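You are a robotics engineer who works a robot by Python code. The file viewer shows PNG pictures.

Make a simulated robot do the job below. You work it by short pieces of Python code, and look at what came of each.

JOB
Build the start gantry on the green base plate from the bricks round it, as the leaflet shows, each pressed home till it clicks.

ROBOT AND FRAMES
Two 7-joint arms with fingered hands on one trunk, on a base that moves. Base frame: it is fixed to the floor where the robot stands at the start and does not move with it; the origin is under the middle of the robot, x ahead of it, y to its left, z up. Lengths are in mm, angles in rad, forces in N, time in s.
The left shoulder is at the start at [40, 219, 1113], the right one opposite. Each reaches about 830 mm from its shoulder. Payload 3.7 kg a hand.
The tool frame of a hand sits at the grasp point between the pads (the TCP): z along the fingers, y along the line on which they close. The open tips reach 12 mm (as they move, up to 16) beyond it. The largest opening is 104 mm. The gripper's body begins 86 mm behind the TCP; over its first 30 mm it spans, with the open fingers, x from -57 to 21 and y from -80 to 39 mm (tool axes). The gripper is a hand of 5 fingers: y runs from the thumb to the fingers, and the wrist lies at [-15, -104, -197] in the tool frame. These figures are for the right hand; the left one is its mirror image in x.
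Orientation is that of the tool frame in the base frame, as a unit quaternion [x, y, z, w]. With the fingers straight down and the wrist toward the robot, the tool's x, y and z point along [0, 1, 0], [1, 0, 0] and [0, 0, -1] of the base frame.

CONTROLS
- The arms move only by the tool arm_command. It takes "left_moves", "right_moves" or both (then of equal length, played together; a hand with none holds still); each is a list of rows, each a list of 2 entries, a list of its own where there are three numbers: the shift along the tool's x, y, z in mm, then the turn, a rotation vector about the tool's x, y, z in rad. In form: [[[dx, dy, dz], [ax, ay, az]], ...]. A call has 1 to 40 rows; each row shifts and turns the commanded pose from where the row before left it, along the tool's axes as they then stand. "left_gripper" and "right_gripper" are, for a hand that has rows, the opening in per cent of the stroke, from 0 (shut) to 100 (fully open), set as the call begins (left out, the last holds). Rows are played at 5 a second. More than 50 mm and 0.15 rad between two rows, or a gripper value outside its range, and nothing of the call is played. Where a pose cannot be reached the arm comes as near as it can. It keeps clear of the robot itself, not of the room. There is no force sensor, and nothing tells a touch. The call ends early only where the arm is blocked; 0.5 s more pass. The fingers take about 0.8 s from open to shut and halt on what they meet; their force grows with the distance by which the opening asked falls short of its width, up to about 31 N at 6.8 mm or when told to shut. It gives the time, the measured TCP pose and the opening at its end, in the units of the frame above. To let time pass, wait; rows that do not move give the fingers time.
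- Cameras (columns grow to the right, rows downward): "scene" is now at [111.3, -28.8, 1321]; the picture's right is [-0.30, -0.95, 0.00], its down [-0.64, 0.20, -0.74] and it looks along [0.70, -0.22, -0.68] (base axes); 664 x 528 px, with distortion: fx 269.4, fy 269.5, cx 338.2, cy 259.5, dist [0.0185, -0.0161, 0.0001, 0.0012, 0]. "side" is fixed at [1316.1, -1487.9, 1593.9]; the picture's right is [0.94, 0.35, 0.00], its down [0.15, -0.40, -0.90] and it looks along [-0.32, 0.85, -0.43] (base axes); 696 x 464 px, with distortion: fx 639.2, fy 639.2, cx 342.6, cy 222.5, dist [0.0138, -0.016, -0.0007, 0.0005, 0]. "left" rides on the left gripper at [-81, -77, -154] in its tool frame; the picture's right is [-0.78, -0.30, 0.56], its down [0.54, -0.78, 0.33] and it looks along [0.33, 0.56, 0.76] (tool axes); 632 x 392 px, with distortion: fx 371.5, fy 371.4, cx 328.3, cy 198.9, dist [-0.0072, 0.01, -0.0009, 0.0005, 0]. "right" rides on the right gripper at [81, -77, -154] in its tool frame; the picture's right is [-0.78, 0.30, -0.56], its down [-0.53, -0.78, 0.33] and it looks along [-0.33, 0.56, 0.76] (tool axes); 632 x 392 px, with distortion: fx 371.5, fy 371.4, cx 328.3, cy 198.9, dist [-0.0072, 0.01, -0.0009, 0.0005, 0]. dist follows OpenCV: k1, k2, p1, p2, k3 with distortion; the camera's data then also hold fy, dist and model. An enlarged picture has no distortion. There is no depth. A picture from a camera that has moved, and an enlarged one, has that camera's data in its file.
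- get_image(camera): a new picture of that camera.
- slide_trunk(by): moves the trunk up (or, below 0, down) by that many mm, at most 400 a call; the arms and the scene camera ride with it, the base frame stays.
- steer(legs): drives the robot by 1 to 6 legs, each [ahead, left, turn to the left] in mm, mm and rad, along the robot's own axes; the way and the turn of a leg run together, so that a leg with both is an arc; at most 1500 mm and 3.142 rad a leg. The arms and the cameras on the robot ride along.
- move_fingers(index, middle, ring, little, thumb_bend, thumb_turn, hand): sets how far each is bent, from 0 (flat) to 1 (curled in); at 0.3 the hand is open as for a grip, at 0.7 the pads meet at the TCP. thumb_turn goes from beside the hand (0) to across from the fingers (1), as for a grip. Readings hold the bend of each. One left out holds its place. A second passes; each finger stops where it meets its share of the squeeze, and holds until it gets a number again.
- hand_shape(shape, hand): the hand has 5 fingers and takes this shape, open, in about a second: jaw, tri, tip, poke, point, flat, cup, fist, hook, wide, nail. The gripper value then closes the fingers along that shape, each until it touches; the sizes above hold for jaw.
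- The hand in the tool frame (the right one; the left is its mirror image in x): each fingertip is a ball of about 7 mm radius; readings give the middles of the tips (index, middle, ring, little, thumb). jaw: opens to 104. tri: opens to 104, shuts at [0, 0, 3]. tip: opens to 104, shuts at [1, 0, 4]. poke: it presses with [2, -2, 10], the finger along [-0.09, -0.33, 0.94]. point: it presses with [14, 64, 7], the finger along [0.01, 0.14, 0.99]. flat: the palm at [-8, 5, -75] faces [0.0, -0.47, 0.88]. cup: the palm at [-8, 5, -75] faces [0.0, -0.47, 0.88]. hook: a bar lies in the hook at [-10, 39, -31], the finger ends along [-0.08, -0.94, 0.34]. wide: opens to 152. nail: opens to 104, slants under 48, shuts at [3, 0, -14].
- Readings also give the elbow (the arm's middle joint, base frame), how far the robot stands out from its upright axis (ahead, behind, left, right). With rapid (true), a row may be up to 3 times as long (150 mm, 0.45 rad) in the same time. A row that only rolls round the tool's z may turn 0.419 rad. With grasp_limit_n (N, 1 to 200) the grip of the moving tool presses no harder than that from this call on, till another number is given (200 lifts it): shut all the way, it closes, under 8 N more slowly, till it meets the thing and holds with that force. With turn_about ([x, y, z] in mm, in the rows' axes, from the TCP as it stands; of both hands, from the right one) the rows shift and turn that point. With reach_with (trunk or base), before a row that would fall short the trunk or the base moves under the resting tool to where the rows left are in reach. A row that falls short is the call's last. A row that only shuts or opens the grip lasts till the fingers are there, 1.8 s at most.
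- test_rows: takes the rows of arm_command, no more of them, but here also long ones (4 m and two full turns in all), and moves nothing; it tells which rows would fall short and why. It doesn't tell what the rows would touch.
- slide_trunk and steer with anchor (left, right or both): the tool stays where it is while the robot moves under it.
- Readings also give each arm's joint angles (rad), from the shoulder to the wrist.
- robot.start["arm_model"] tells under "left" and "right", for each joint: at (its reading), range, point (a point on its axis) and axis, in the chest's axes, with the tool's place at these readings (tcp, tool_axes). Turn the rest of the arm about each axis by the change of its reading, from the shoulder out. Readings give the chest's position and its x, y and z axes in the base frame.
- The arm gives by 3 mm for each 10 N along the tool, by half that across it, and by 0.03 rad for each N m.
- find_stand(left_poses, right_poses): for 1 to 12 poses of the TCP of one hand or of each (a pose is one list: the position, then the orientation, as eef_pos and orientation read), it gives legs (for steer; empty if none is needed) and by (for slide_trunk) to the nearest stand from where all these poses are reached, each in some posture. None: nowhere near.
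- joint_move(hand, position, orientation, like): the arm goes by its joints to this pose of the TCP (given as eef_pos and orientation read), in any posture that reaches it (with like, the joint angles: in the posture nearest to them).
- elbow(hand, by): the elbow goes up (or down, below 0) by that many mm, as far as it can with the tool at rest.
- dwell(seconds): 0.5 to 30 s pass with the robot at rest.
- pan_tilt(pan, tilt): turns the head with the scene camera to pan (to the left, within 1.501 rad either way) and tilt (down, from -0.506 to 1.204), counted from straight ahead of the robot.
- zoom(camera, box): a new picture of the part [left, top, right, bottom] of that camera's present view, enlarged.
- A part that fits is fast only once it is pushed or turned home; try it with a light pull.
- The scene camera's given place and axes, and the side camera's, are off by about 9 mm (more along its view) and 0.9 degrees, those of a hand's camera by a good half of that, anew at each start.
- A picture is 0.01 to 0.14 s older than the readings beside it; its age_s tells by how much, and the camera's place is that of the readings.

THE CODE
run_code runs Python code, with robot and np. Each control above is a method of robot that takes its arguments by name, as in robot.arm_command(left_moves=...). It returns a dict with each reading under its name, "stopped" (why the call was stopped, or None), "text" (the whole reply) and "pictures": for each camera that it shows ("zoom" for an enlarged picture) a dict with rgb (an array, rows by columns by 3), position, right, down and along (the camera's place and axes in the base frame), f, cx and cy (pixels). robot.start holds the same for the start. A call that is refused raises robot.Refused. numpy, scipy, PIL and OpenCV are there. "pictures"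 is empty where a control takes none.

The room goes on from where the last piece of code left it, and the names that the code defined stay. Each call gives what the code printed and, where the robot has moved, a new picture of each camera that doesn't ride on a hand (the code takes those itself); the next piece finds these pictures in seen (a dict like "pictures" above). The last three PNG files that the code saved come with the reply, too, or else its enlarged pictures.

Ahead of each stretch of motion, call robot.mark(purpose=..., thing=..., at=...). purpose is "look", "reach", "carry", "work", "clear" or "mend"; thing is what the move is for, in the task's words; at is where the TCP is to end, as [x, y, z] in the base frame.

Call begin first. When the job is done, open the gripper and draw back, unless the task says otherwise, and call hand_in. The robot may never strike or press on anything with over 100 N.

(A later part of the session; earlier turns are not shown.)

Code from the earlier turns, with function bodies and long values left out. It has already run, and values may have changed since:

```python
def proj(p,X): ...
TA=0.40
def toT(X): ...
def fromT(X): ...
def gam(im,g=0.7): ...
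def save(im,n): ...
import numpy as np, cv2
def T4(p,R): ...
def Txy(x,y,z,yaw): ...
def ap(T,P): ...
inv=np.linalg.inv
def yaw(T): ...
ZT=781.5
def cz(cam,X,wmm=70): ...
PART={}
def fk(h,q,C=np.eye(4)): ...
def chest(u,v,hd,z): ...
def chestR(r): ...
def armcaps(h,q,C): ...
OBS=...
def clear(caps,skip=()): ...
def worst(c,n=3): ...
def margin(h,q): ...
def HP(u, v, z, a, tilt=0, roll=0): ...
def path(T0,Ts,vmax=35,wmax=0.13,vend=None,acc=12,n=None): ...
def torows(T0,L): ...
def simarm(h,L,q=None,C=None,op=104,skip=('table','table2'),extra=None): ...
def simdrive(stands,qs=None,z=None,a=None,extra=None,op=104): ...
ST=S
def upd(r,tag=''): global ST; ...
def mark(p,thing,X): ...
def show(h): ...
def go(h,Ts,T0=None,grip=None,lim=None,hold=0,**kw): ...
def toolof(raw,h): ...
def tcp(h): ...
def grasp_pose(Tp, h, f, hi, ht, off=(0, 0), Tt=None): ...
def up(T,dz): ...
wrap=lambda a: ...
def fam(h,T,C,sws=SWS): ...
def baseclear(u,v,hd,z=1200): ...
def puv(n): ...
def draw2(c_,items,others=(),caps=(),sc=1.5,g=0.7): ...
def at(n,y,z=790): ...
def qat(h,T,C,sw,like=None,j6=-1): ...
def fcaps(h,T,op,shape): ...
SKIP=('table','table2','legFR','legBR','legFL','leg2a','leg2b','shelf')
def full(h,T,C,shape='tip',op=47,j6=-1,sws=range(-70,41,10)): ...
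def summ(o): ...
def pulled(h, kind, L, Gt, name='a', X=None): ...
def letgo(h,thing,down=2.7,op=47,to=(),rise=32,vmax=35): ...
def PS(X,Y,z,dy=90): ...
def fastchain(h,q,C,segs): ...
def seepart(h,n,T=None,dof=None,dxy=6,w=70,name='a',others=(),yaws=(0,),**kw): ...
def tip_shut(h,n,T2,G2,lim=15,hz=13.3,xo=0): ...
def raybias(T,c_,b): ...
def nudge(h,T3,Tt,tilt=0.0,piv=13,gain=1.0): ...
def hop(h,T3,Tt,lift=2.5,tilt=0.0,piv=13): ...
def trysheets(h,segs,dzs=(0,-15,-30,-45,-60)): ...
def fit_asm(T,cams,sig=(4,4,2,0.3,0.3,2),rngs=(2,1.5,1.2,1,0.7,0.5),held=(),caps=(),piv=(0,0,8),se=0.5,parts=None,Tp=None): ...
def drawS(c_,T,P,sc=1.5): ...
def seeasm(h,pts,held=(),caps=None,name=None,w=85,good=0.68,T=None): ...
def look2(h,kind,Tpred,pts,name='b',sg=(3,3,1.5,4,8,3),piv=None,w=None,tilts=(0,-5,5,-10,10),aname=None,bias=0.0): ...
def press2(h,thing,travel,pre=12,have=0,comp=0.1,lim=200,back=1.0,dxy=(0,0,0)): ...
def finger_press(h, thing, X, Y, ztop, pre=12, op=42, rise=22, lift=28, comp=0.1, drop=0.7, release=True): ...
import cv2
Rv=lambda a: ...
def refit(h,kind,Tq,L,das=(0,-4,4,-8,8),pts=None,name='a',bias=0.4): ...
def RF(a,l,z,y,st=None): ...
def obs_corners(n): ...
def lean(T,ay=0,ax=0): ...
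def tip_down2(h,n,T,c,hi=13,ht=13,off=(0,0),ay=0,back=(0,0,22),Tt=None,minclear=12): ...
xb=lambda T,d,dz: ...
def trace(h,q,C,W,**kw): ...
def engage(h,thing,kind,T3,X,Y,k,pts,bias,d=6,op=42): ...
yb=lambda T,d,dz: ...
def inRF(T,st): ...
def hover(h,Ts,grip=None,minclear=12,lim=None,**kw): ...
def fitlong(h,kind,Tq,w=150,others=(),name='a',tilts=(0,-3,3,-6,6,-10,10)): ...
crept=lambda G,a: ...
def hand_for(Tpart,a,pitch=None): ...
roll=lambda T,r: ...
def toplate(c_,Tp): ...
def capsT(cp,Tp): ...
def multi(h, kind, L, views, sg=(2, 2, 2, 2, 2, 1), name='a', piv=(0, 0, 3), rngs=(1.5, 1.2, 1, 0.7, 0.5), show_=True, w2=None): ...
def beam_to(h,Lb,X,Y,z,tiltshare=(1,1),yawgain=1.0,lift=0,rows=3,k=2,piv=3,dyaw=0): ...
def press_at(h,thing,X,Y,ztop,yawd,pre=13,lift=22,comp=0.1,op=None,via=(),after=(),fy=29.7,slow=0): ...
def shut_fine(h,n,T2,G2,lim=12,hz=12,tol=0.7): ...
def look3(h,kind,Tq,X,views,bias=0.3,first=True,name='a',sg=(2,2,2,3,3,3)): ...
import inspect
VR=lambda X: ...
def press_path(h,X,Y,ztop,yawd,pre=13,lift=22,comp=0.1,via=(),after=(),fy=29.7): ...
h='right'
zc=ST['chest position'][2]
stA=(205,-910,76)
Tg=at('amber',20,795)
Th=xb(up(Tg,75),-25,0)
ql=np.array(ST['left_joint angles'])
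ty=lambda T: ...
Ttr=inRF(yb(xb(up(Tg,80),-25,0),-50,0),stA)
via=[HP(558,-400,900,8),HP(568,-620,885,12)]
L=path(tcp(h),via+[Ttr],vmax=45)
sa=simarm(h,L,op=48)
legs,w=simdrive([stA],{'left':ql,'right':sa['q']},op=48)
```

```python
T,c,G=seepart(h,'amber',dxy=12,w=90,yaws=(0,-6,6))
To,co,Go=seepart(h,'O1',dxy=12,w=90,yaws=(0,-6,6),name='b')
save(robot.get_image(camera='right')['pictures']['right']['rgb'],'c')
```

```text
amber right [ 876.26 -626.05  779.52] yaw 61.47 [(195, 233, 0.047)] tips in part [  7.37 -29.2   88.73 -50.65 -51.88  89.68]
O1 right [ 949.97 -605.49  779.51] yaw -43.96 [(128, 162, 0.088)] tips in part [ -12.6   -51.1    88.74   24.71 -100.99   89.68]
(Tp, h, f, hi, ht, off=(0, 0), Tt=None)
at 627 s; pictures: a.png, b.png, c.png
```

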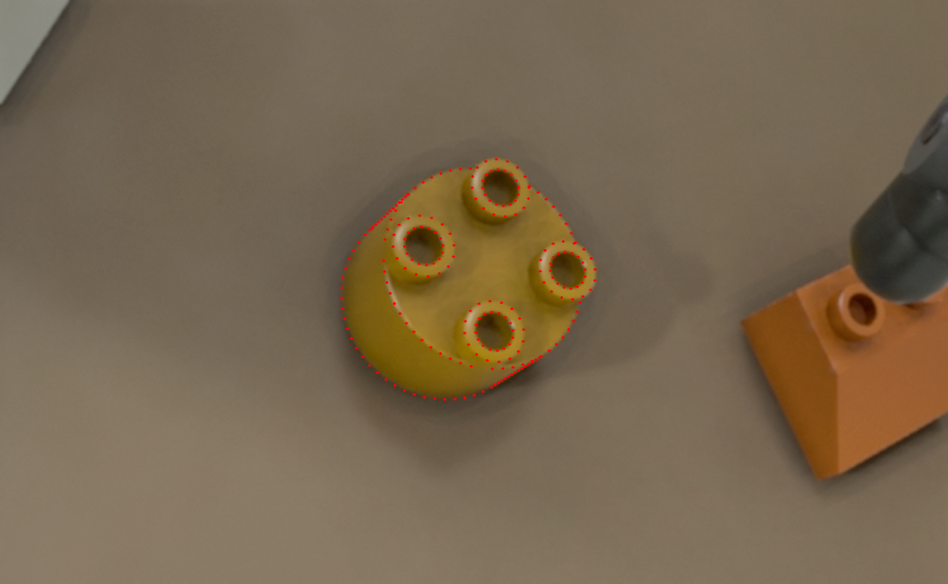

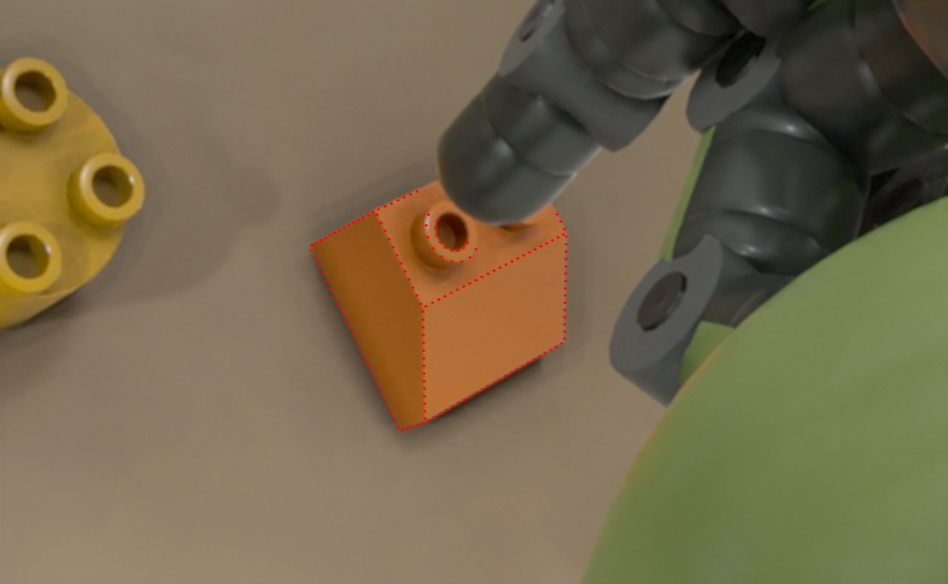

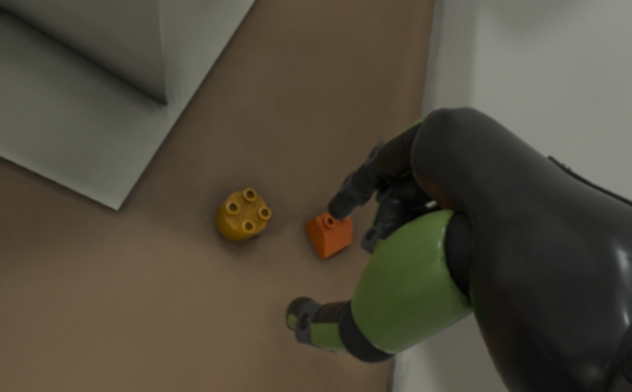

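```python
def tip_down3(h,n,T,c,delta=0,hi=13,ht=13,off=(0,0),ay=0,back=(0,0,26),minclear=12,vmax=18):
    PART[n][1]=T;f=np.array(ST[h+'_fingertips'])[[0,4]];s=1 if h=='right' else -1
    f=np.array([[0.3*s,f[0,1],4.5],[0.3*s,f[1,1],3.2]])
    Tu=grasp_pose(T@Txy(0,0,0,np.radians(delta)),h,f,hi,ht,off=off);Pm=T4(f.mean(0),np.eye(3));Tg=lean(Tu@Pm,ay)@inv(Pm);T0=toolof(c['raw'],h)
    Tv=Tg.copy();Tv[:3,3]+=Tu[:3,0]*back[0]+Tu[:3,1]*back[1]+[0,0,back[2]]
    L=path(T0,[Tv,Tg],vmax=vmax,acc=6,vend=4);sa=simarm(h,L,op=48);print(len(L),sa,ty(Tg))
    for X in L: print(ap(inv(T)@X,f).ravel().round(1))
    assert sa['err']<2 and sa['margin']>0.05 and sa['worst'][0][0]>=minclear
    upd(robot.arm_command(**{h+'_moves':torows(T0,L)}),'go');show(h)
    return seepart(h,n,dof=(0,1,5),dxy=3,w=70)
PART['O1'][1]=To
T2,c2,G2=tip_down3(h,'amber',T,c,delta=15,back=(0,0,34))
```

```text
9 {'q': array([-0.04,  1.18, -0.2 ,  1.25,  1.5 , -0.59, -0.39]), 'err': np.float64(0.0), 'margin': np.float64(0.77), 'sw': -2, 'worst': [(26, 'leaf', 'cam', 4), (79, 'supR', 'fing', 8), (84, 'wall', 'wr', 0)]} 76.47429369697589
[  9.7 -25.2  86.6 -48.6 -47.3  87.6]
[ 14.2 -17.9  82.5 -44.5 -38.7  83.3]
[ 20.5  -7.7  75.1 -38.9 -26.6  75.6]
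[ 26.4   2.1  64.6 -33.4 -15.1  64.8]
[ 29.9   7.8  50.5 -30.2  -8.3  50.5]
[ 30.1   8.1  36.8 -30.1  -8.1  36.8]
[ 30.1   8.1  26.  -30.1  -8.1  26. ]
[ 30.1   8.1  18.  -30.1  -8.1  18. ]
[ 30.1   8.1  13.  -30.1  -8.1  13. ]
right tcp [ 878.48 -626.99  797.1 ] ypr [76.26 -1.05  0.15] w 46.8 elbow [ 723.46 -971.84 1091.3 ] q [-0.06  1.17 -0.16  1.24  1.5  -0.61 -0.4 ] chest [ 217.17 -910.77   77.33] 1221.5 t 629.6
amber right [ 877.17 -626.48  779.93] yaw 61.25 [(198, 230, 0.063)] tips in part [ 29.86   8.3   14.05 -30.36  -7.72  14.09]
at 630 s; pictures: scene, side, a.png
```

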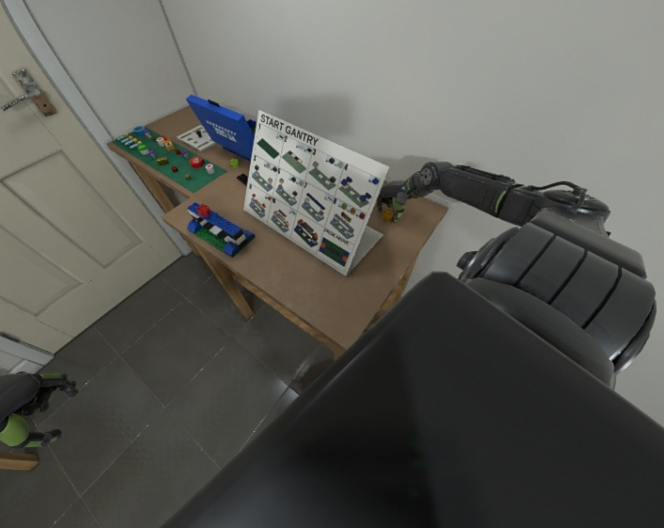

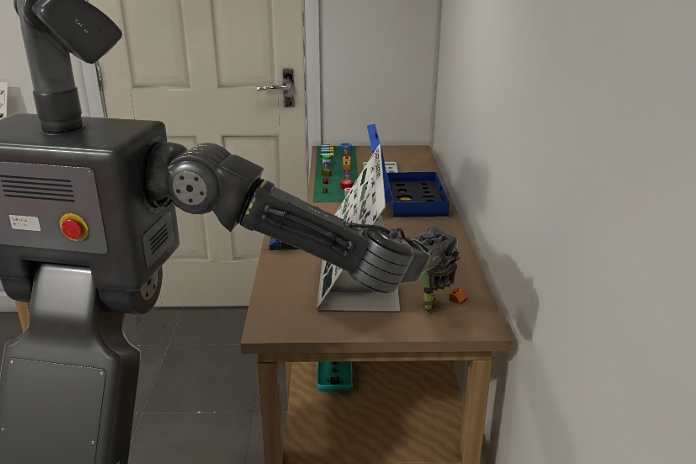

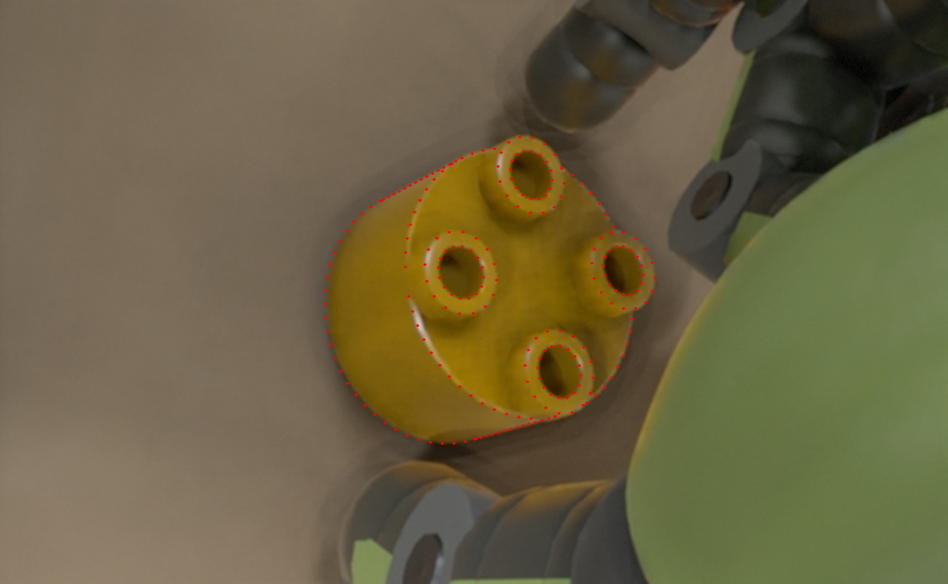

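```python
T3,c3,G3=shut_fine(h,'amber',T2,G2,lim=12,hz=13)
```

```text
corr [ 0.25 -0.29 -1.07] w 29.0 [ -0.5  19.4   4.5  -0.2 -21.9   3.2]
amber right [ 877.1  -625.86  779.91] yaw 61.83 [(168, 192, 0.086)] tips in part [ 18.77   4.04  13.79 -21.32  -5.95  14.39]
at 631 s; pictures: scene, side, a.png
```

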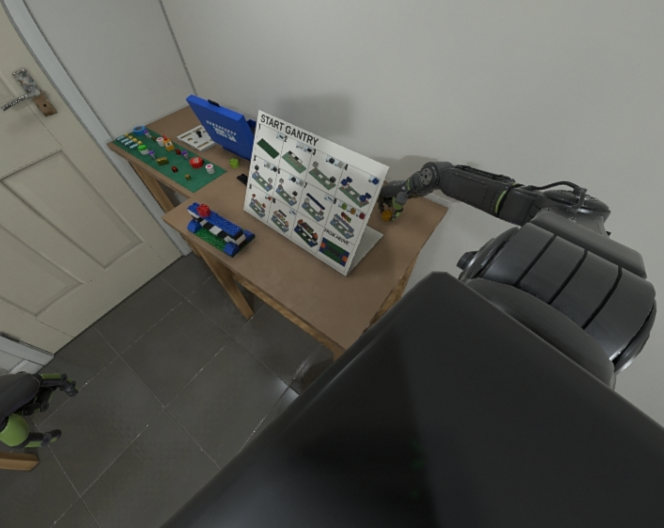

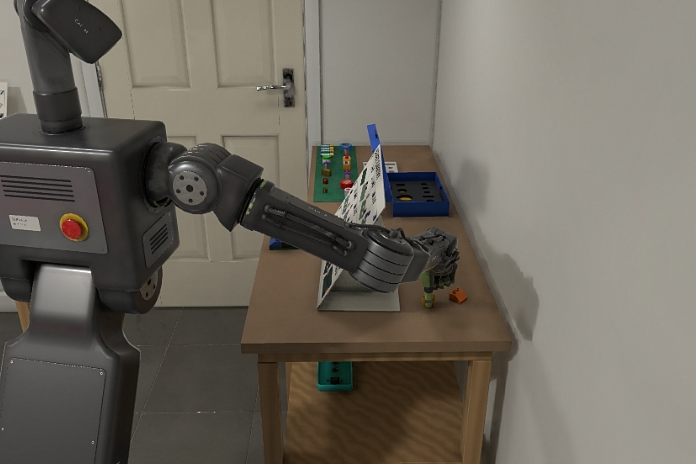

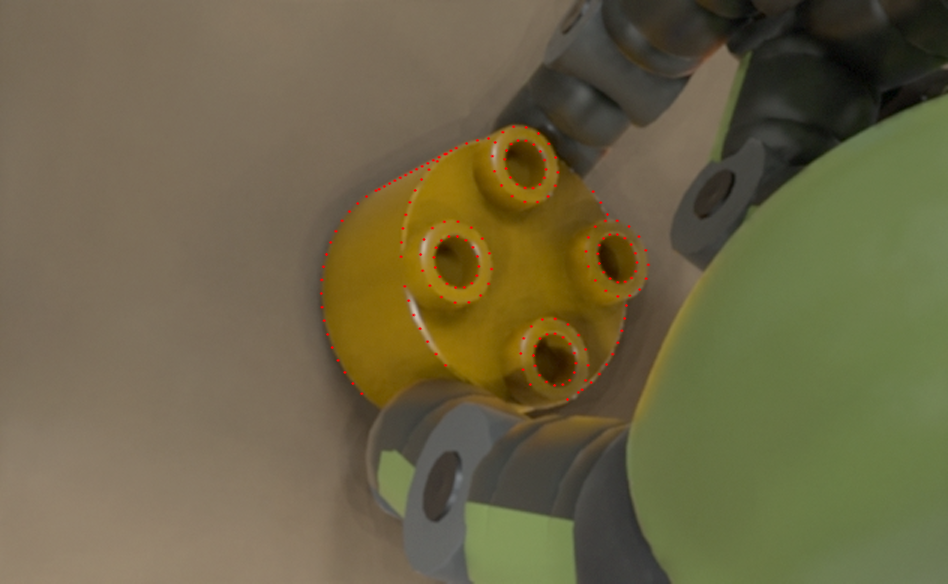

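```python
GA=G3.copy()
Tpl=PART['G'][1];print(toT(Tpl[:3,3]),np.degrees(yaw(Tpl)-TA))
pa=toT(ap(Tpl,[0,0,88]));pl=toT(ap(Tpl,[32,0,88]))
print(pa,pl)
for st in [(100,-285,12),(110,-230,0),(110,-190,0),(110,-190,-10),(110,-190,-20),(120,-160,-10),(120,-220,-10),(130,-200,-5)]:
    C=chest(st[0],st[1],np.radians(st[2]),zc);print(st,'base',round(baseclear(*st,zc)))
    for nm,hh,T_ in [('amberP','right',HP(pa[0],pa[1],885,16)),('amberPr','right',HP(pa[0]-29,pa[1]-8,905,16)),('lime11','left',at('lime',0,795)),('lime-9','left',at('lime',-20,795)),('lime-20','left',at('lime',-31,795)),('limeP1','left',HP(pl[0],pl[1],885,1)),('limeP-19','left',HP(pl[0],pl[1],885,-19)),('limeP-29','left',HP(pl[0],pl[1],885,-29))]:
        F=fam(hh,T_,C);print('   ',nm,None if F is None else round(F['d']),summ(full(hh,T_,C)))
```

```text
[ 532.19 -240.85  778.69] -88.56031533454605
[ 532.48 -240.97  866.69] [ 533.29 -272.96  866.65]
(100, -285, 12) base 184
    amberP 356 (133, 'leaf', 'palm') sw (-70, 30) f(99, 'leaf')
    amberPr 323 (168, 'leaf', 'palm') sw (-70, 30) f(134, 'leaf')
    lime11 None -
    lime-9 None -
    lime-20 None -
    limeP1 415 (138, 'leaf', 'palm') sw (-70, 40) f(95, 'leaf')
    limeP-19 409 (133, 'leaf', 'palm') sw (-70, 40) f(97, 'leaf')
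    limeP-29 412 (128, 'leaf', 'palm') sw (-70, 40) f(97, 'leaf')
(110, -230, 0) base 150
    amberP 361 (133, 'leaf', 'palm') sw (-70, 30) f(99, 'leaf')
    amberPr 326 (168, 'leaf', 'palm') sw (-70, 40) f(134, 'leaf')
    lime11 588 (-21, 'lid', 'palm') sw (-70, 40) f(-24, 'lid')
    lime-9 592 (-28, 'lid', 'palm') sw (-70, 40) f(-26, 'lid')
    lime-20 601 (-34, 'lid', 'palm') sw (-70, 40) f(-26, 'lid')
    limeP1 401 (138, 'leaf', 'palm') sw (-70, 40) f(95, 'leaf')
    limeP-19 388 (133, 'leaf', 'palm') sw (-70, 40) f(97, 'leaf')
    limeP-29 388 (128, 'leaf', 'palm') sw (-70, 40) f(97, 'leaf')
(110, -190, 0) base 141
    amberP 344 (133, 'leaf', 'palm') sw (-70, 30) f(99, 'leaf')
    amberPr 309 (168, 'leaf', 'palm') sw (-70, 30) f(134, 'leaf')
    lime11 590 (-21, 'lid', 'palm') sw (-70, 40) f(-24, 'lid')
    lime-9 592 (-28, 'lid', 'palm') sw (-70, 40) f(-26, 'lid')
    lime-20 599 (-34, 'lid', 'palm') sw (-70, 40) f(-26, 'lid')
    limeP1 427 (138, 'leaf', 'palm') sw (-70, 40) f(95, 'leaf')
    limeP-19 412 (133, 'leaf', 'palm') sw (-70, 40) f(97, 'leaf')
    limeP-29 410 (128, 'leaf', 'palm') sw (-70, 40) f(97, 'leaf')
(110, -190, -10) base 138
    amberP 378 (133, 'leaf', 'palm') sw (-70, 40) f(99, 'leaf')
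    amberPr 343 (168, 'leaf', 'palm') sw (-70, 40) f(134, 'leaf')
    lime11 555 (-21, 'lid', 'palm') sw (-70, 40) f(-24, 'lid')
    lime-9 557 (-28, 'lid', 'palm') sw (-70, 40) f(-26, 'lid')
    lime-20 565 (-34, 'lid', 'palm') sw (-70, 40) f(-26, 'lid')
    limeP1 396 (138, 'leaf', 'palm') sw (-30, 40) f(95, 'leaf')
    limeP-19 380 (133, 'leaf', 'palm') sw (-70, 40) f(97, 'leaf')
    limeP-29 377 (128, 'leaf', 'palm') sw (-70, 40) f(97, 'leaf')
(110, -190, -20) base 144
    amberP 411 (133, 'leaf', 'palm') sw (-70, 40) f(99, 'leaf')
    amberPr 376 (168, 'leaf', 'palm') sw (-70, 40) f(134, 'leaf')
    lime11 522 (-21, 'lid', 'palm') sw (-70, 40) f(-24, 'lid')
    lime-9 526 (-28, 'lid', 'palm') sw (-70, 40) f(-26, 'lid')
    lime-20 533 (-34, 'lid', 'palm') sw (-70, 40) f(-26, 'lid')
    limeP1 364 (138, 'leaf', 'palm') sw (-10, 40) f(95, 'leaf')
    limeP-19 346 (133, 'leaf', 'palm') sw (-70, 30) f(97, 'leaf')
    limeP-29 342 (128, 'leaf', 'palm') sw (-70, 30) f(97, 'leaf')
(120, -160, -10) base 122
    amberP 360 (133, 'leaf', 'palm') sw (-70, 30) f(99, 'leaf')
    amberPr 325 (168, 'leaf', 'palm') sw (-70, 30) f(134, 'leaf')
    lime11 549 (-21, 'lid', 'palm') sw (-70, 40) f(-24, 'lid')
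    lime-9 549 (-28, 'lid', 'palm') sw (-70, 40) f(-26, 'lid')
    lime-20 555 (-34, 'lid', 'palm') sw (-70, 40) f(-26, 'lid')
    limeP1 412 (138, 'leaf', 'palm') sw (-20, 40) f(95, 'leaf')
    limeP-19 393 (133, 'leaf', 'palm') sw (-70, 40) f(97, 'leaf')
    limeP-29 389 (128, 'leaf', 'palm') sw (-70, 40) f(97, 'leaf')
(120, -220, -10) base 140
    amberP 381 (133, 'leaf', 'palm') sw (-70, 40) f(99, 'leaf')
    amberPr 346 (168, 'leaf', 'palm') sw (-70, 40) f(134, 'leaf')
    lime11 544 (-21, 'lid', 'palm') sw (-70, 40) f(-24, 'lid')
    lime-9 549 (-28, 'lid', 'palm') sw (-70, 40) f(-26, 'lid')
    lime-20 557 (-34, 'lid', 'palm') sw (-70, 40) f(-26, 'lid')
    limeP1 369 (138, 'leaf', 'palm') sw (-20, 40) f(95, 'leaf')
    limeP-19 354 (133, 'leaf', 'palm') sw (-70, 30) f(97, 'leaf')
    limeP-29 352 (128, 'leaf', 'palm') sw (-70, 30) f(97, 'leaf')
(130, -200, -5) base 121
    amberP 348 (133, 'leaf', 'palm') sw (-70, 30) f(99, 'leaf')
    amberPr 313 (168, 'leaf', 'palm') sw (-70, 30) f(134, 'leaf')
    lime11 553 (-21, 'lid', 'palm') sw (-70, 40) f(-24, 'lid')
    lime-9 556 (-28, 'lid', 'palm') sw (-70, 40) f(-26, 'lid')
    lime-20 563 (-34, 'lid', 'palm') sw (-70, 40) f(-26, 'lid')
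    limeP1 393 (138, 'leaf', 'palm') sw (-30, 40) f(95, 'leaf')
    limeP-19 376 (133, 'leaf', 'palm') sw (-70, 40) f(97, 'leaf')
    limeP-29 373 (128, 'leaf', 'palm') sw (-70, 40) f(97, 'leaf')
at 631 s; pictures: none, as the robot has not moved
```

```python
u,v,a=puv('lime');Pm=T4([0,0,3.8],np.eye(3))
def limeT(yw,ay,ax=0,z=ZT+13): return lean(HP(u,v,z,yw),ay,ax)@inv(Pm)
st=(120,-190,-12);C=chest(st[0],st[1],np.radians(st[2]),zc)
for yw in (-109,-94,-79,-64,-49,-34):
    for ay in (20,28,36,-28):
        T_=limeT(yw,ay);F=fam('left',T_,C)
        print(yw,ay,toT(T_[:3,2]).round(2),None if F is None else round(F['d']),worst(clear(fcaps('left',T_,47,'tip'),skip=SKIP),2),summ(full('left',T_,C)))
print(SKIP)
```

```text
-109 20 [ 0.32 -0.11 -0.94] None [(-17, 'lid', 'fing'), (3, 'clutter', 'fing')] -
-109 28 [ 0.44 -0.15 -0.88] 608 [(-11, 'lid', 'fing'), (-6, 'clutter', 'fing')] (-24, 'lid', 'wr') sw (-70, 10) f(-11, 'lid')
-109 36 [ 0.56 -0.19 -0.81] 594 [(-12, 'clutter', 'fing'), (-4, 'lid', 'fing')] (-6, 'clutter', 'palm') sw (-70, 10) f(-12, 'clutter')
-109 -28 [-0.44  0.15 -0.88] None [(-24, 'lid', 'fing'), (-15, 'case', 'fing')] -
-94 20 [ 0.34 -0.02 -0.94] 598 [(-22, 'lid', 'fing'), (-6, 'clutter', 'fing')] (-20, 'lid', 'palm') sw (-70, 20) f(-22, 'lid')
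-94 28 [ 0.47 -0.03 -0.88] 578 [(-17, 'lid', 'fing'), (-13, 'clutter', 'fing')] (-8, 'lid', 'palm') sw (-70, 10) f(-17, 'lid')
-94 36 [ 0.59 -0.04 -0.81] 562 [(-19, 'clutter', 'fing'), (-10, 'lid', 'fing')] (-2, 'clutter', 'palm') sw (-70, 10) f(-19, 'clutter')
-94 -28 [-0.47  0.03 -0.88] None [(-26, 'lid', 'fing'), (-22, 'case', 'fing')] -
-79 20 [ 0.34  0.07 -0.94] 572 [(-26, 'lid', 'fing'), (-16, 'clutter', 'fing')] (-23, 'lid', 'palm') sw (-70, 20) f(-26, 'lid')
-79 28 [ 0.46  0.09 -0.88] 552 [(-23, 'lid', 'fing'), (-21, 'clutter', 'fing')] (-10, 'lid', 'palm') sw (-70, 20) f(-23, 'lid')
-79 36 [ 0.58  0.11 -0.81] 536 [(-23, 'clutter', 'fing'), (-16, 'lid', 'fing')] (-2, 'clutter', 'palm') sw (-70, 20) f(-23, 'clutter')
-79 -28 [-0.46 -0.09 -0.88] None [(-25, 'lid', 'fing'), (-22, 'case', 'fing')] -
-64 20 [ 0.31  0.15 -0.94] 551 [(-25, 'lid', 'fing'), (-17, 'clutter', 'fing')] (-25, 'lid', 'palm') sw (-70, 30) f(-25, 'lid')
-64 28 [ 0.42  0.21 -0.88] 533 [(-25, 'lid', 'fing'), (-16, 'clutter', 'fing')] (-13, 'lid', 'palm') sw (-70, 40) f(-25, 'lid')
-64 36 [ 0.53  0.26 -0.81] 519 [(-21, 'lid', 'fing'), (-14, 'clutter', 'fing')] (-1, 'lid', 'palm') sw (-70, 40) f(-21, 'lid')
-64 -28 [-0.42 -0.21 -0.88] None [(-26, 'lid', 'fing'), (-24, 'case', 'fing')] -
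-49 20 [ 0.26  0.22 -0.94] 536 [(-25, 'lid', 'fing'), (-11, 'clutter', 'fing')] (-26, 'lid', 'palm') sw (-70, 40) f(-25, 'lid')
-49 28 [ 0.35  0.31 -0.88] 522 [(-25, 'lid', 'fing'), (-10, 'clutter', 'fing')] (-16, 'lid', 'palm') sw (-70, 40) f(-25, 'lid')
-49 36 [ 0.44  0.39 -0.81] 513 [(-24, 'lid', 'fing'), (-9, 'clutter', 'fing')] (-6, 'lid', 'palm') sw (-70, 40) f(-24, 'lid')
-49 -28 [-0.35 -0.31 -0.88] None [(-22, 'case', 'fing'), (-20, 'lid', 'fing')] -
-34 20 [ 0.19  0.28 -0.94] 530 [(-24, 'lid', 'fing'), (-7, 'clutter', 'fing')] (-26, 'lid', 'palm') sw (-70, 40) f(-24, 'lid')
-34 28 [ 0.26  0.39 -0.88] 522 [(-26, 'lid', 'fing'), (-7, 'clutter', 'fing')] (-19, 'lid', 'palm') sw (-70, 40) f(-26, 'lid')
-34 36 [ 0.33  0.49 -0.81] 518 [(-25, 'lid', 'fing'), (-7, 'clutter', 'fing')] (-12, 'lid', 'palm') sw (-70, 40) f(-25, 'lid')
-34 -28 [-0.26 -0.39 -0.88] None [(-19, 'lid', 'fing'), (-18, 'case', 'fing')] -
('table', 'table2', 'legFR', 'legBR', 'legFL', 'leg2a', 'leg2b', 'shelf')
at 631 s; pictures: none, as the robot has not moved
```

```python
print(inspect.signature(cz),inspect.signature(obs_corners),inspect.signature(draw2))
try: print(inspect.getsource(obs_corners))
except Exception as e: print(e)
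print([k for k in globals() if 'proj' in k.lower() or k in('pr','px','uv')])
c1=cz('scene',np.r_[fromT([815,-30]),880],300);c2_=cz('side',np.r_[fromT([815,-30]),880],300)
print(c1.keys())
save(c1['rgb'],'a');save(c2_['rgb'],'b')
```

```text
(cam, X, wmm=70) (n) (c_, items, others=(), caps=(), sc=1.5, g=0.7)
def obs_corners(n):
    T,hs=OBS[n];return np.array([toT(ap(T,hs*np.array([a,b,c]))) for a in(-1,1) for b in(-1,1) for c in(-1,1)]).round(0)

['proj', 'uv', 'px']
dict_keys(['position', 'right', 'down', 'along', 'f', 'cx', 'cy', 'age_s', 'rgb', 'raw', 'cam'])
at 631 s; pictures: a.png, b.png
```

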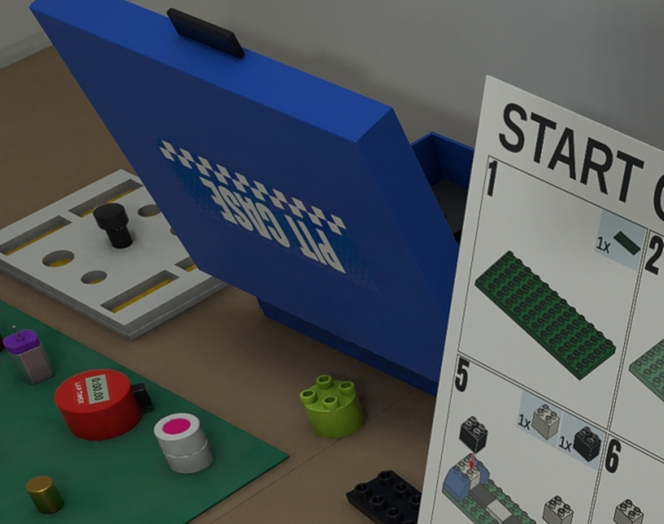

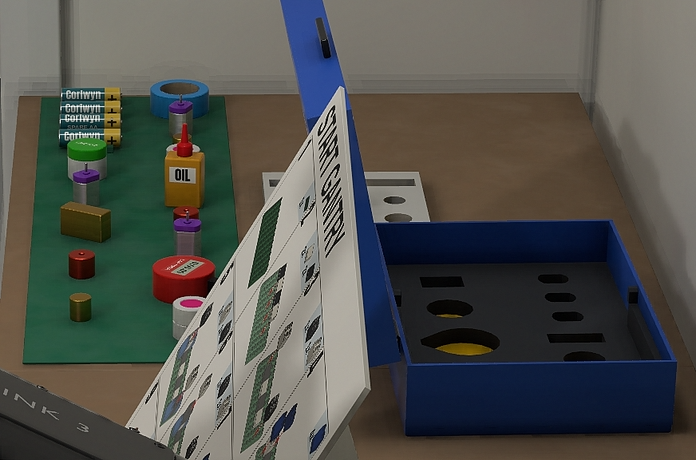

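```python
import itertools
def drawbox(c_,names,sc=1.5,pts=()):
    im=cv2.resize(np.ascontiguousarray(gam(c_['rgb'],0.75)),None,fx=sc,fy=sc,interpolation=cv2.INTER_CUBIC)
    for n in names:
        T,hs=OBS[n];S=list(itertools.product((-1,1),repeat=3));P=np.array([ap(T,hs*np.array(s)) for s in S]);U=proj(c_,P)[...,:2] if not isinstance(proj(c_,P),tuple) else proj(c_,P)[0]
        for i,j in itertools.combinations(range(8),2):
            if sum(a!=b for a,b in zip(S[i],S[j]))==1: cv2.line(im,tuple((U[i]*sc).astype(int)),tuple((U[j]*sc).astype(int)),(255,255,0),1)
    for p in pts:
        U=proj(c_,np.array([p]));U=U[0] if isinstance(U,tuple) else U
        cv2.circle(im,tuple((U[0][:2]*sc).astype(int)),3,(255,0,0),-1)
    return im
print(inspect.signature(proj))
print(obs_corners('lid'));print(obs_corners('case'))
save(drawbox(c1,['lid','case','clutter'],pts=[ap(PART['lime'][1],[0,0,19.2])]),'a');save(drawbox(c2_,['lid','case','clutter'],pts=[ap(PART['lime'][1],[0,0,19.2])]),'b')
```

```text
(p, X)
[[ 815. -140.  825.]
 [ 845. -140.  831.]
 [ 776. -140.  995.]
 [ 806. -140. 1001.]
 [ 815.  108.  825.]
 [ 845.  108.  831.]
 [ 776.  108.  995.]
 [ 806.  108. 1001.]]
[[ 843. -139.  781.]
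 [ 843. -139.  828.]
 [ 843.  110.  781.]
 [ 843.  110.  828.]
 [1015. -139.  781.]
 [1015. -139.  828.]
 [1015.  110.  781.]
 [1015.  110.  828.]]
at 631 s; pictures: a.png, b.png
```

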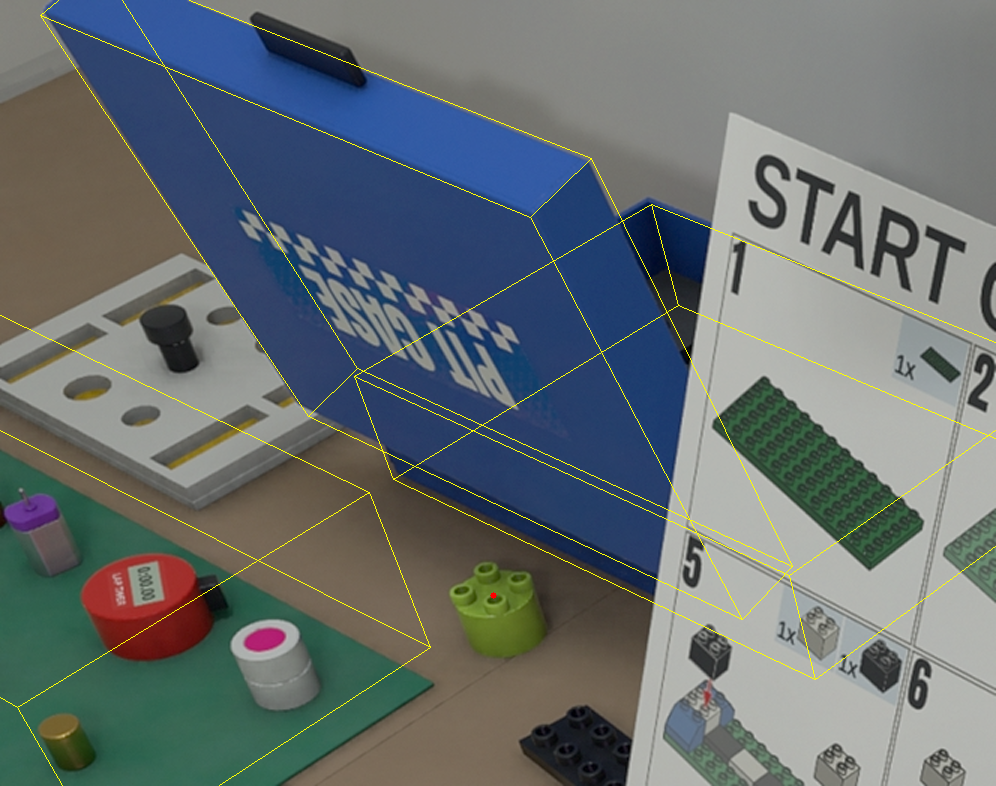

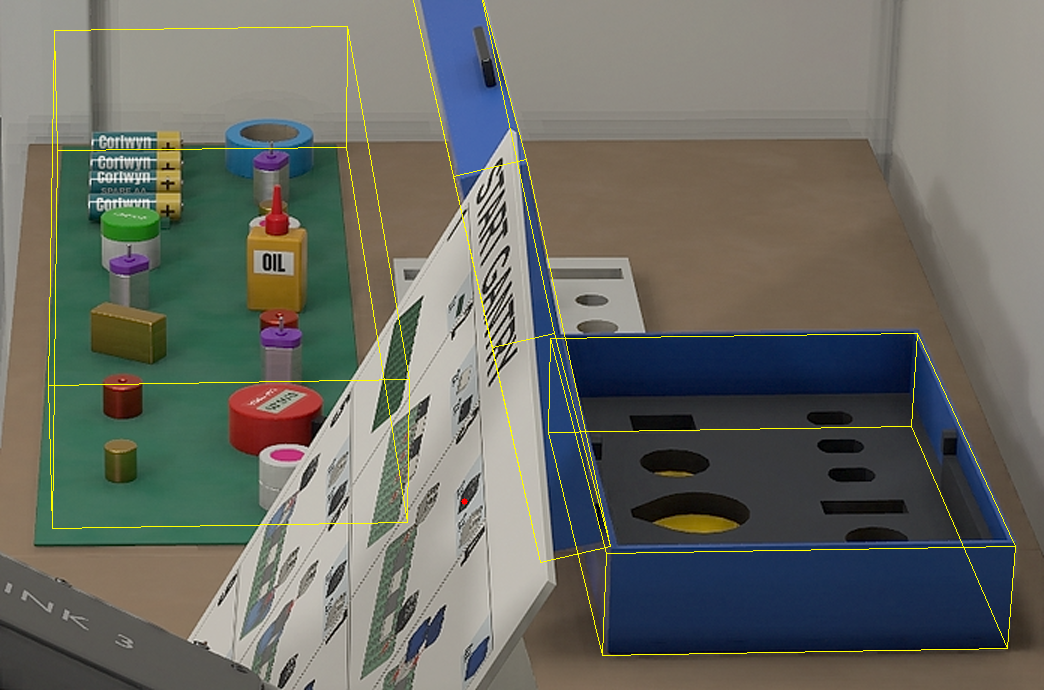

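```python
print(np.array(ST['left_fingertips']),ST['left_bend'])
print(np.array(ST['right_fingertips']),ST['right_bend'])
I=np.eye(4)
for x in fcaps('left',I,47,'tip'): print(x[0],np.round(x[1]),np.round(x[2]),x[3])
q=np.array(ST['left_joint angles']);C0=chestR(ST);Tl=fk('left',q,C0)[0]
for x in armcaps('left',q,C0): print(x[0],ap(inv(Tl),x[1]).round(),ap(inv(Tl),x[2]).round(),x[3])
cs=cz('side',ap(tcp('right'),[0,0,-60]),200);save(gam(cs['rgb'],0.6),'a')
cs2=cz('scene',ap(tcp('right'),[0,0,-60]),200);save(gam(cs2['rgb'],0.6),'b')
```

```text
[[ -0.2  28.6   4.2]
 [  9.9  -2.8 -47.7]
 [ 25.   -7.3 -56.5]
 [ 36.   -7.4 -62.3]
 [  0.2 -30.5   2.8]] [0.52, 0.93, 0.95, 0.96, 0.53, 1.0]
[[ -0.5  19.4   4.5]
 [ -8.3  -3.4 -48.4]
 [-24.7  -6.2 -58.3]
 [-36.3  -7.6 -64. ]
 [ -0.2 -21.9   3.2]] [0.6, 0.94, 0.97, 0.98, 0.58, 1.0]
fing [-1. 30.  1.] [ -8.  45. -38.] 9
fing [ -8.  45. -38.] [-12.  22. -78.] 11
fing [  0. -30.   0.] [ -5. -45. -85.] 11
fing [ 14.  36. -22.] [ 46.  26. -30.] 11
fing [ 46.  26. -30.] [ 45.  20. -82.] 11
fing [ 12.   8. -26.] [ 42.   0. -36.] 10
sh [-232. -277. -286.] [-232. -277. -286.] 78
up [-232. -277. -286.] [-175. -306. -216.] 58
up [-175. -306. -216.] [ -29. -357.  -55.] 52
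elb [ -17. -368.  -70.] [ -42. -347.  -40.] 58
fore [ -29. -357.  -55.] [  -4. -273.  -93.] 50
fore [  -4. -273.  -93.] [  15. -104. -197.] 48
wr [  37. -106. -196.] [  -7. -103. -199.] 44
wr [  15. -116. -213.] [  15.  -68. -149.] 42
palm [  15.  -68. -149.] [  15.  -25. -100.] 38
palm [  0.  10. -75.] [ 38.  10. -82.] 22
cam [ -81.  -77. -154.] [ -88.  -88. -168.] 24
cam [ -88.  -88. -168.] [  15.  -68. -149.] 12
at 631 s; pictures: a.png, b.png
```

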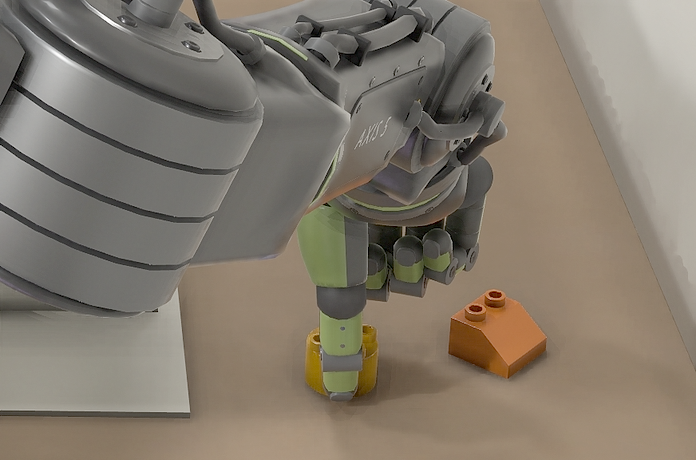

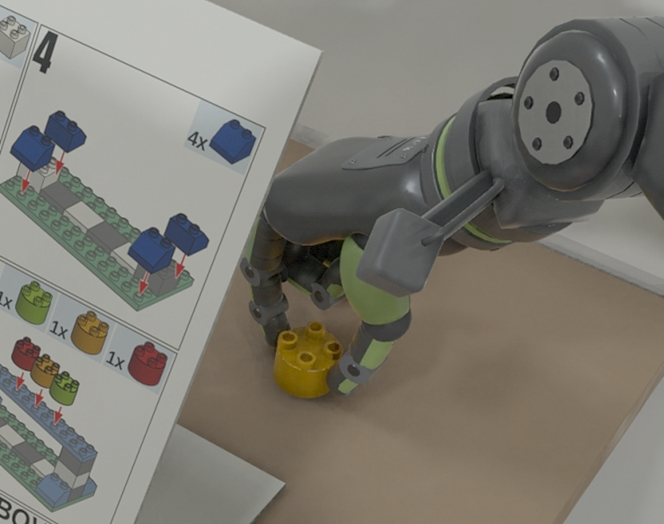

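```python
def fine(h,T,op=46):
    s=-1 if h=='right' else 1;t=lambda x,y,z:ap(T,[s*x,y,z]);w=op/2+7
    return [('idx',t(0,w,3),t(-8,w+13,-38),8.5),('idx',t(-8,w+13,-38),t(-12,22,-78),11),('th',t(0,-w,2),t(-5,-45,-85),10),('mid',t(11,24,-31),t(10,0,-40),9),('ring',t(30,15,-37),t(27,-6,-50),9),('lit',t(49,6,-46),t(46,16,-85),9.5),('lit',t(49,6,-46),t(41,-12,-57),8.5)]
def LT(h,u,v,z,yw,th,ax=0): return lean(HP(u,v,z,yw),th if h=='left' else -th,ax)@inv(Pm)
for hh,yws in (('left',(-100,-90,-79,-68)),('right',(80,90,101,110))):
    for yw in yws:
        T_=LT(hh,u,v,ZT+13,yw,50);print(hh,yw,toT(T_[:3,2]).round(2),worst(clear(fine(hh,T_),skip=SKIP),3),'cam',toT(ap(T_,[81 if hh=='right' else -81,-77,-154])).round())
def f2(h,T,st):
    C=chest(st[0],st[1],np.radians(st[2]),zc);out=[]
    for sw in range(-70,41,10):
        q=qat(h,T,C,sw,j6=-1)
        if q is None: return None
        out.append((sw,round(margin(h,q),2),worst(clear(armcaps(h,q,C),skip=('clutter',)),1)[0]))
    ok=[o for o in out if o[1]>0.15]
    return round(fam(h,T,C)['d']),[(o[0],o[1],o[2][0],o[2][1]) for o in ok][::2]
print('RIGHT pick')
for st in [(120,-190,15),(130,-200,25),(150,-260,25),(130,-150,10),(150,-120,0)]:
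    print(st,round(baseclear(*st,zc)),f2('right',LT('right',u,v,ZT+13,92,50),st))
print('RIGHT place')
for st in [(170,92,-35),(140,0,-25),(130,-100,-20),(150,-120,0),(130,-100,-40)]:
  for yw in (-10,-25):
    print(st,yw,round(baseclear(*st,zc)),f2('right',LT('right',pl[0],pl[1],870,yw,50),st))
print('LEFT pick')
for st in [(120,-190,-12),(120,-220,-5),(115,-290,0),(130,-260,0)]:
    print(st,round(baseclear(*st,zc)),f2('left',LT('left',u,v,ZT+13,-85,50),st))
print('LEFT place')
for st in [(195,-515,40),(150,-450,20),(130,-400,20),(115,-290,10),(130,-260,0)]:
  for yw in (-5,-25):
    print(st,yw,round(baseclear(*st,zc)),f2('left',LT('left',pl[0],pl[1],870,yw,50),st))
```

```text
left -100 [ 0.75 -0.13 -0.64] [(-24, 'clutter', 'th'), (11, 'lid', 'lit'), (35, 'case', 'th')] cam [637.  91. 832.]
left -90 [ 0.77 -0.   -0.64] [(-29, 'clutter', 'th'), (10, 'lid', 'lit'), (41, 'case', 'th')] cam [621.  62. 832.]
left -79 [ 0.75  0.15 -0.64] [(-21, 'clutter', 'th'), (8, 'lid', 'lit'), (36, 'case', 'idx')] cam [609.  28. 832.]
left -68 [ 0.71  0.29 -0.64] [(-13, 'clutter', 'th'), (7, 'lid', 'lit'), (30, 'case', 'idx')] cam [605.  -8. 832.]
right 80 [ 0.75 -0.13 -0.64] [(-30, 'clutter', 'idx'), (8, 'lid', 'lit'), (36, 'case', 'idx')] cam [610. -60. 832.]
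right 90 [ 0.77 -0.   -0.64] [(-27, 'clutter', 'idx'), (10, 'lid', 'lit'), (41, 'case', 'th')] cam [621. -92. 832.]
right 101 [ 0.75  0.15 -0.64] [(-27, 'clutter', 'idx'), (11, 'lid', 'lit'), (35, 'case', 'th')] cam [ 639. -123.  832.]
right 110 [ 0.72  0.26 -0.64] [(-19, 'clutter', 'idx'), (11, 'lid', 'lit'), (30, 'case', 'th')] cam [ 658. -146.  832.]
RIGHT pick
(120, -190, 15) 128 (591, [(-70, np.float64(0.31), 27, 'table'), (-50, np.float64(0.39), 27, 'table'), (-30, np.float64(0.45), 27, 'table'), (-10, np.float64(0.47), 27, 'table'), (10, np.float64(0.45), 27, 'table'), (30, np.float64(0.35), 27, 'table')])
(130, -200, 25) 125 (554, [(-70, np.float64(0.48), 27, 'table'), (-50, np.float64(0.62), 27, 'table'), (-30, np.float64(0.71), 27, 'table'), (-10, np.float64(0.76), 27, 'table'), (10, np.float64(0.73), 27, 'table'), (30, np.float64(0.38), 27, 'table')])
(150, -260, 25) 125 (571, [(-70, np.float64(0.38), 27, 'table'), (-50, np.float64(0.48), 27, 'table'), (-30, np.float64(0.56), 27, 'table'), (-10, np.float64(0.58), 27, 'table'), (10, np.float64(0.57), 27, 'table'), (30, np.float64(0.35), 27, 'table')])
(130, -150, 10) 110 (583, [(-70, np.float64(0.32), 27, 'table'), (-50, np.float64(0.41), 27, 'table'), (-30, np.float64(0.47), 27, 'table'), (-10, np.float64(0.49), 27, 'table'), (10, np.float64(0.48), 27, 'table'), (30, np.float64(0.34), 27, 'table')])
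(150, -120, 0) 88 (588, [(-70, np.float64(0.22), 27, 'table'), (-50, np.float64(0.29), 27, 'table'), (-30, np.float64(0.34), 27, 'table'), (-10, np.float64(0.35), 27, 'table'), (10, np.float64(0.33), 27, 'table'), (30, np.float64(0.28), 27, 'table')])
RIGHT place
(170, 92, -35) -10 100 (435, [(-70, np.float64(0.45), 104, 'table'), (-50, np.float64(0.39), 104, 'table'), (-30, np.float64(0.32), 104, 'table'), (-10, np.float64(0.3), 104, 'table'), (10, np.float64(0.36), 104, 'table'), (30, np.float64(0.28), 104, 'table')])
(170, 92, -35) -25 100 (474, [(-70, np.float64(0.34), 99, 'leaf'), (-50, np.float64(0.21), 99, 'leaf'), (-10, np.float64(0.16), 99, 'leaf'), (10, np.float64(0.24), 99, 'leaf'), (30, np.float64(0.31), 99, 'leaf')])
(140, 0, -25) -10 99 (441, [(-70, np.float64(0.32), 104, 'table'), (-50, np.float64(0.17), 104, 'table'), (20, np.float64(0.25), 104, 'table'), (40, np.float64(0.17), 104, 'table')])
(140, 0, -25) -25 99 (483, [(20, np.float64(0.18), 99, 'leaf'), (40, np.float64(0.19), 99, 'leaf')])
(130, -100, -20) -10 105 (469, [(20, np.float64(0.17), 104, 'table')])
(130, -100, -20) -25 105 (511, [])
(150, -120, 0) -10 88 (410, [])
(150, -120, 0) -25 88 (447, [(40, np.float64(0.17), 99, 'leaf')])
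(130, -100, -40) -10 106 (518, [])
(130, -100, -40) -25 106 (560, [])
LEFT pick
(120, -190, -12) 129 (528, [(-70, np.float64(0.73), 27, 'lid'), (-50, np.float64(0.91), 26, 'lid'), (-30, np.float64(1.08), 26, 'lid'), (-10, np.float64(1.1), 26, 'lid'), (20, np.float64(0.56), 27, 'lid'), (40, np.float64(0.3), 27, 'lid')])
(120, -220, -5) 137 (553, [(-70, np.float64(0.7), 27, 'lid'), (-50, np.float64(0.85), 27, 'lid'), (-30, np.float64(0.93), 26, 'lid'), (-10, np.float64(0.75), 26, 'lid'), (30, np.float64(0.24), 27, 'lid')])
(115, -290, 0) 171 (586, [(-70, np.float64(0.58), 27, 'lid'), (-50, np.float64(0.6), 27, 'lid'), (-30, np.float64(0.55), 27, 'lid'), (-10, np.float64(0.42), 27, 'lid')])
(130, -260, 0) 143 (567, [(-70, np.float64(0.68), 27, 'lid'), (-50, np.float64(0.77), 27, 'lid'), (-30, np.float64(0.74), 26, 'lid'), (-10, np.float64(0.58), 27, 'lid')])
LEFT place
(195, -515, 40) -5 76 (405, [(-70, np.float64(0.41), 105, 'table'), (-50, np.float64(0.35), 105, 'table'), (-30, np.float64(0.26), 105, 'table'), (-10, np.float64(0.24), 105, 'table'), (10, np.float64(0.29), 105, 'table'), (30, np.float64(0.17), 105, 'table')])
(195, -515, 40) -25 76 (365, [(-70, np.float64(0.52), 117, 'table'), (-50, np.float64(0.52), 117, 'table'), (-30, np.float64(0.52), 117, 'table'), (-10, np.float64(0.52), 117, 'table'), (10, np.float64(0.42), 117, 'table'), (30, np.float64(0.21), 117, 'table')])
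(150, -450, 20) -5 155 (412, [(-70, np.float64(0.29), 105, 'table'), (20, np.float64(0.2), 105, 'table')])
(150, -450, 20) -25 155 (365, [(-70, np.float64(0.52), 117, 'table'), (-50, np.float64(0.43), 117, 'table'), (-30, np.float64(0.32), 117, 'table'), (-10, np.float64(0.28), 117, 'table'), (10, np.float64(0.3), 117, 'table'), (30, np.float64(0.21), 117, 'table')])
(130, -400, 20) -5 186 (451, [(-70, np.float64(0.26), 105, 'table'), (20, np.float64(0.17), 105, 'table')])
(130, -400, 20) -25 186 (399, [(-70, np.float64(0.44), 117, 'table'), (-50, np.float64(0.38), 117, 'table'), (-30, np.float64(0.29), 117, 'table'), (-10, np.float64(0.26), 117, 'table'), (10, np.float64(0.31), 117, 'table'), (30, np.float64(0.22), 117, 'table')])
(115, -290, 10) -5 171 (503, [])
(115, -290, 10) -25 171 (447, [(-70, np.float64(0.26), 117, 'table'), (-50, np.float64(0.21), 117, 'table'), (0, np.float64(0.17), 117, 'table')])
(130, -260, 0) -5 143 (492, [])
(130, -260, 0) -25 143 (437, [(-70, np.float64(0.22), 117, 'table')])
at 631 s; pictures: none, as the robot has not moved
```

```python
def ray_(c,px_): 
    d=np.array(c['along'])+np.array(c['right'])*(px_[0]-c['cx'])/c['f']+np.array(c['down'])*(px_[1]-c['cy'])/c['f'];return np.array(c['position']),d/np.linalg.norm(d)
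def tri_(obs):
    A=np.zeros((3,3));b=np.zeros(3)
    for c,p in obs:
        o,d=ray_(c,p);M=np.eye(3)-np.outer(d,d);A+=M;b+=M@o
    X=np.linalg.solve(A,b);return X,[round(np.linalg.norm(np.cross(X-ray_(c,p)[0],ray_(c,p)[1])),1) for c,p in obs]
ca=cz('scene',np.r_[fromT([675,90]),795],260);cb=cz('side',np.r_[fromT([675,90]),795],200)
save(cv2.resize(gam(ca['rgb'],0.7),None,fx=1.5,fy=1.5,interpolation=cv2.INTER_CUBIC),'a');save(cv2.resize(gam(cb['rgb'],0.7),None,fx=1.5,fy=1.5,interpolation=cv2.INTER_CUBIC),'b')
for n,p,q in [('brass',(42,487),(80,298)),('pot',(178,426),(192,303)),('timer',(95,393),(183,265))]:
    X,r=tri_([(c1,p),(c2_,q)]);print(n,toT(X).round(1),r)
```

```text
brass [641.1  58.  798.2] [np.float64(0.0), np.float64(0.0)]
pot [717.   26.1 806.8] [np.float64(0.5), np.float64(0.5)]
timer [713.2  98.2 804.7] [np.float64(0.6), np.float64(0.6)]
at 631 s; pictures: a.png, b.png
```

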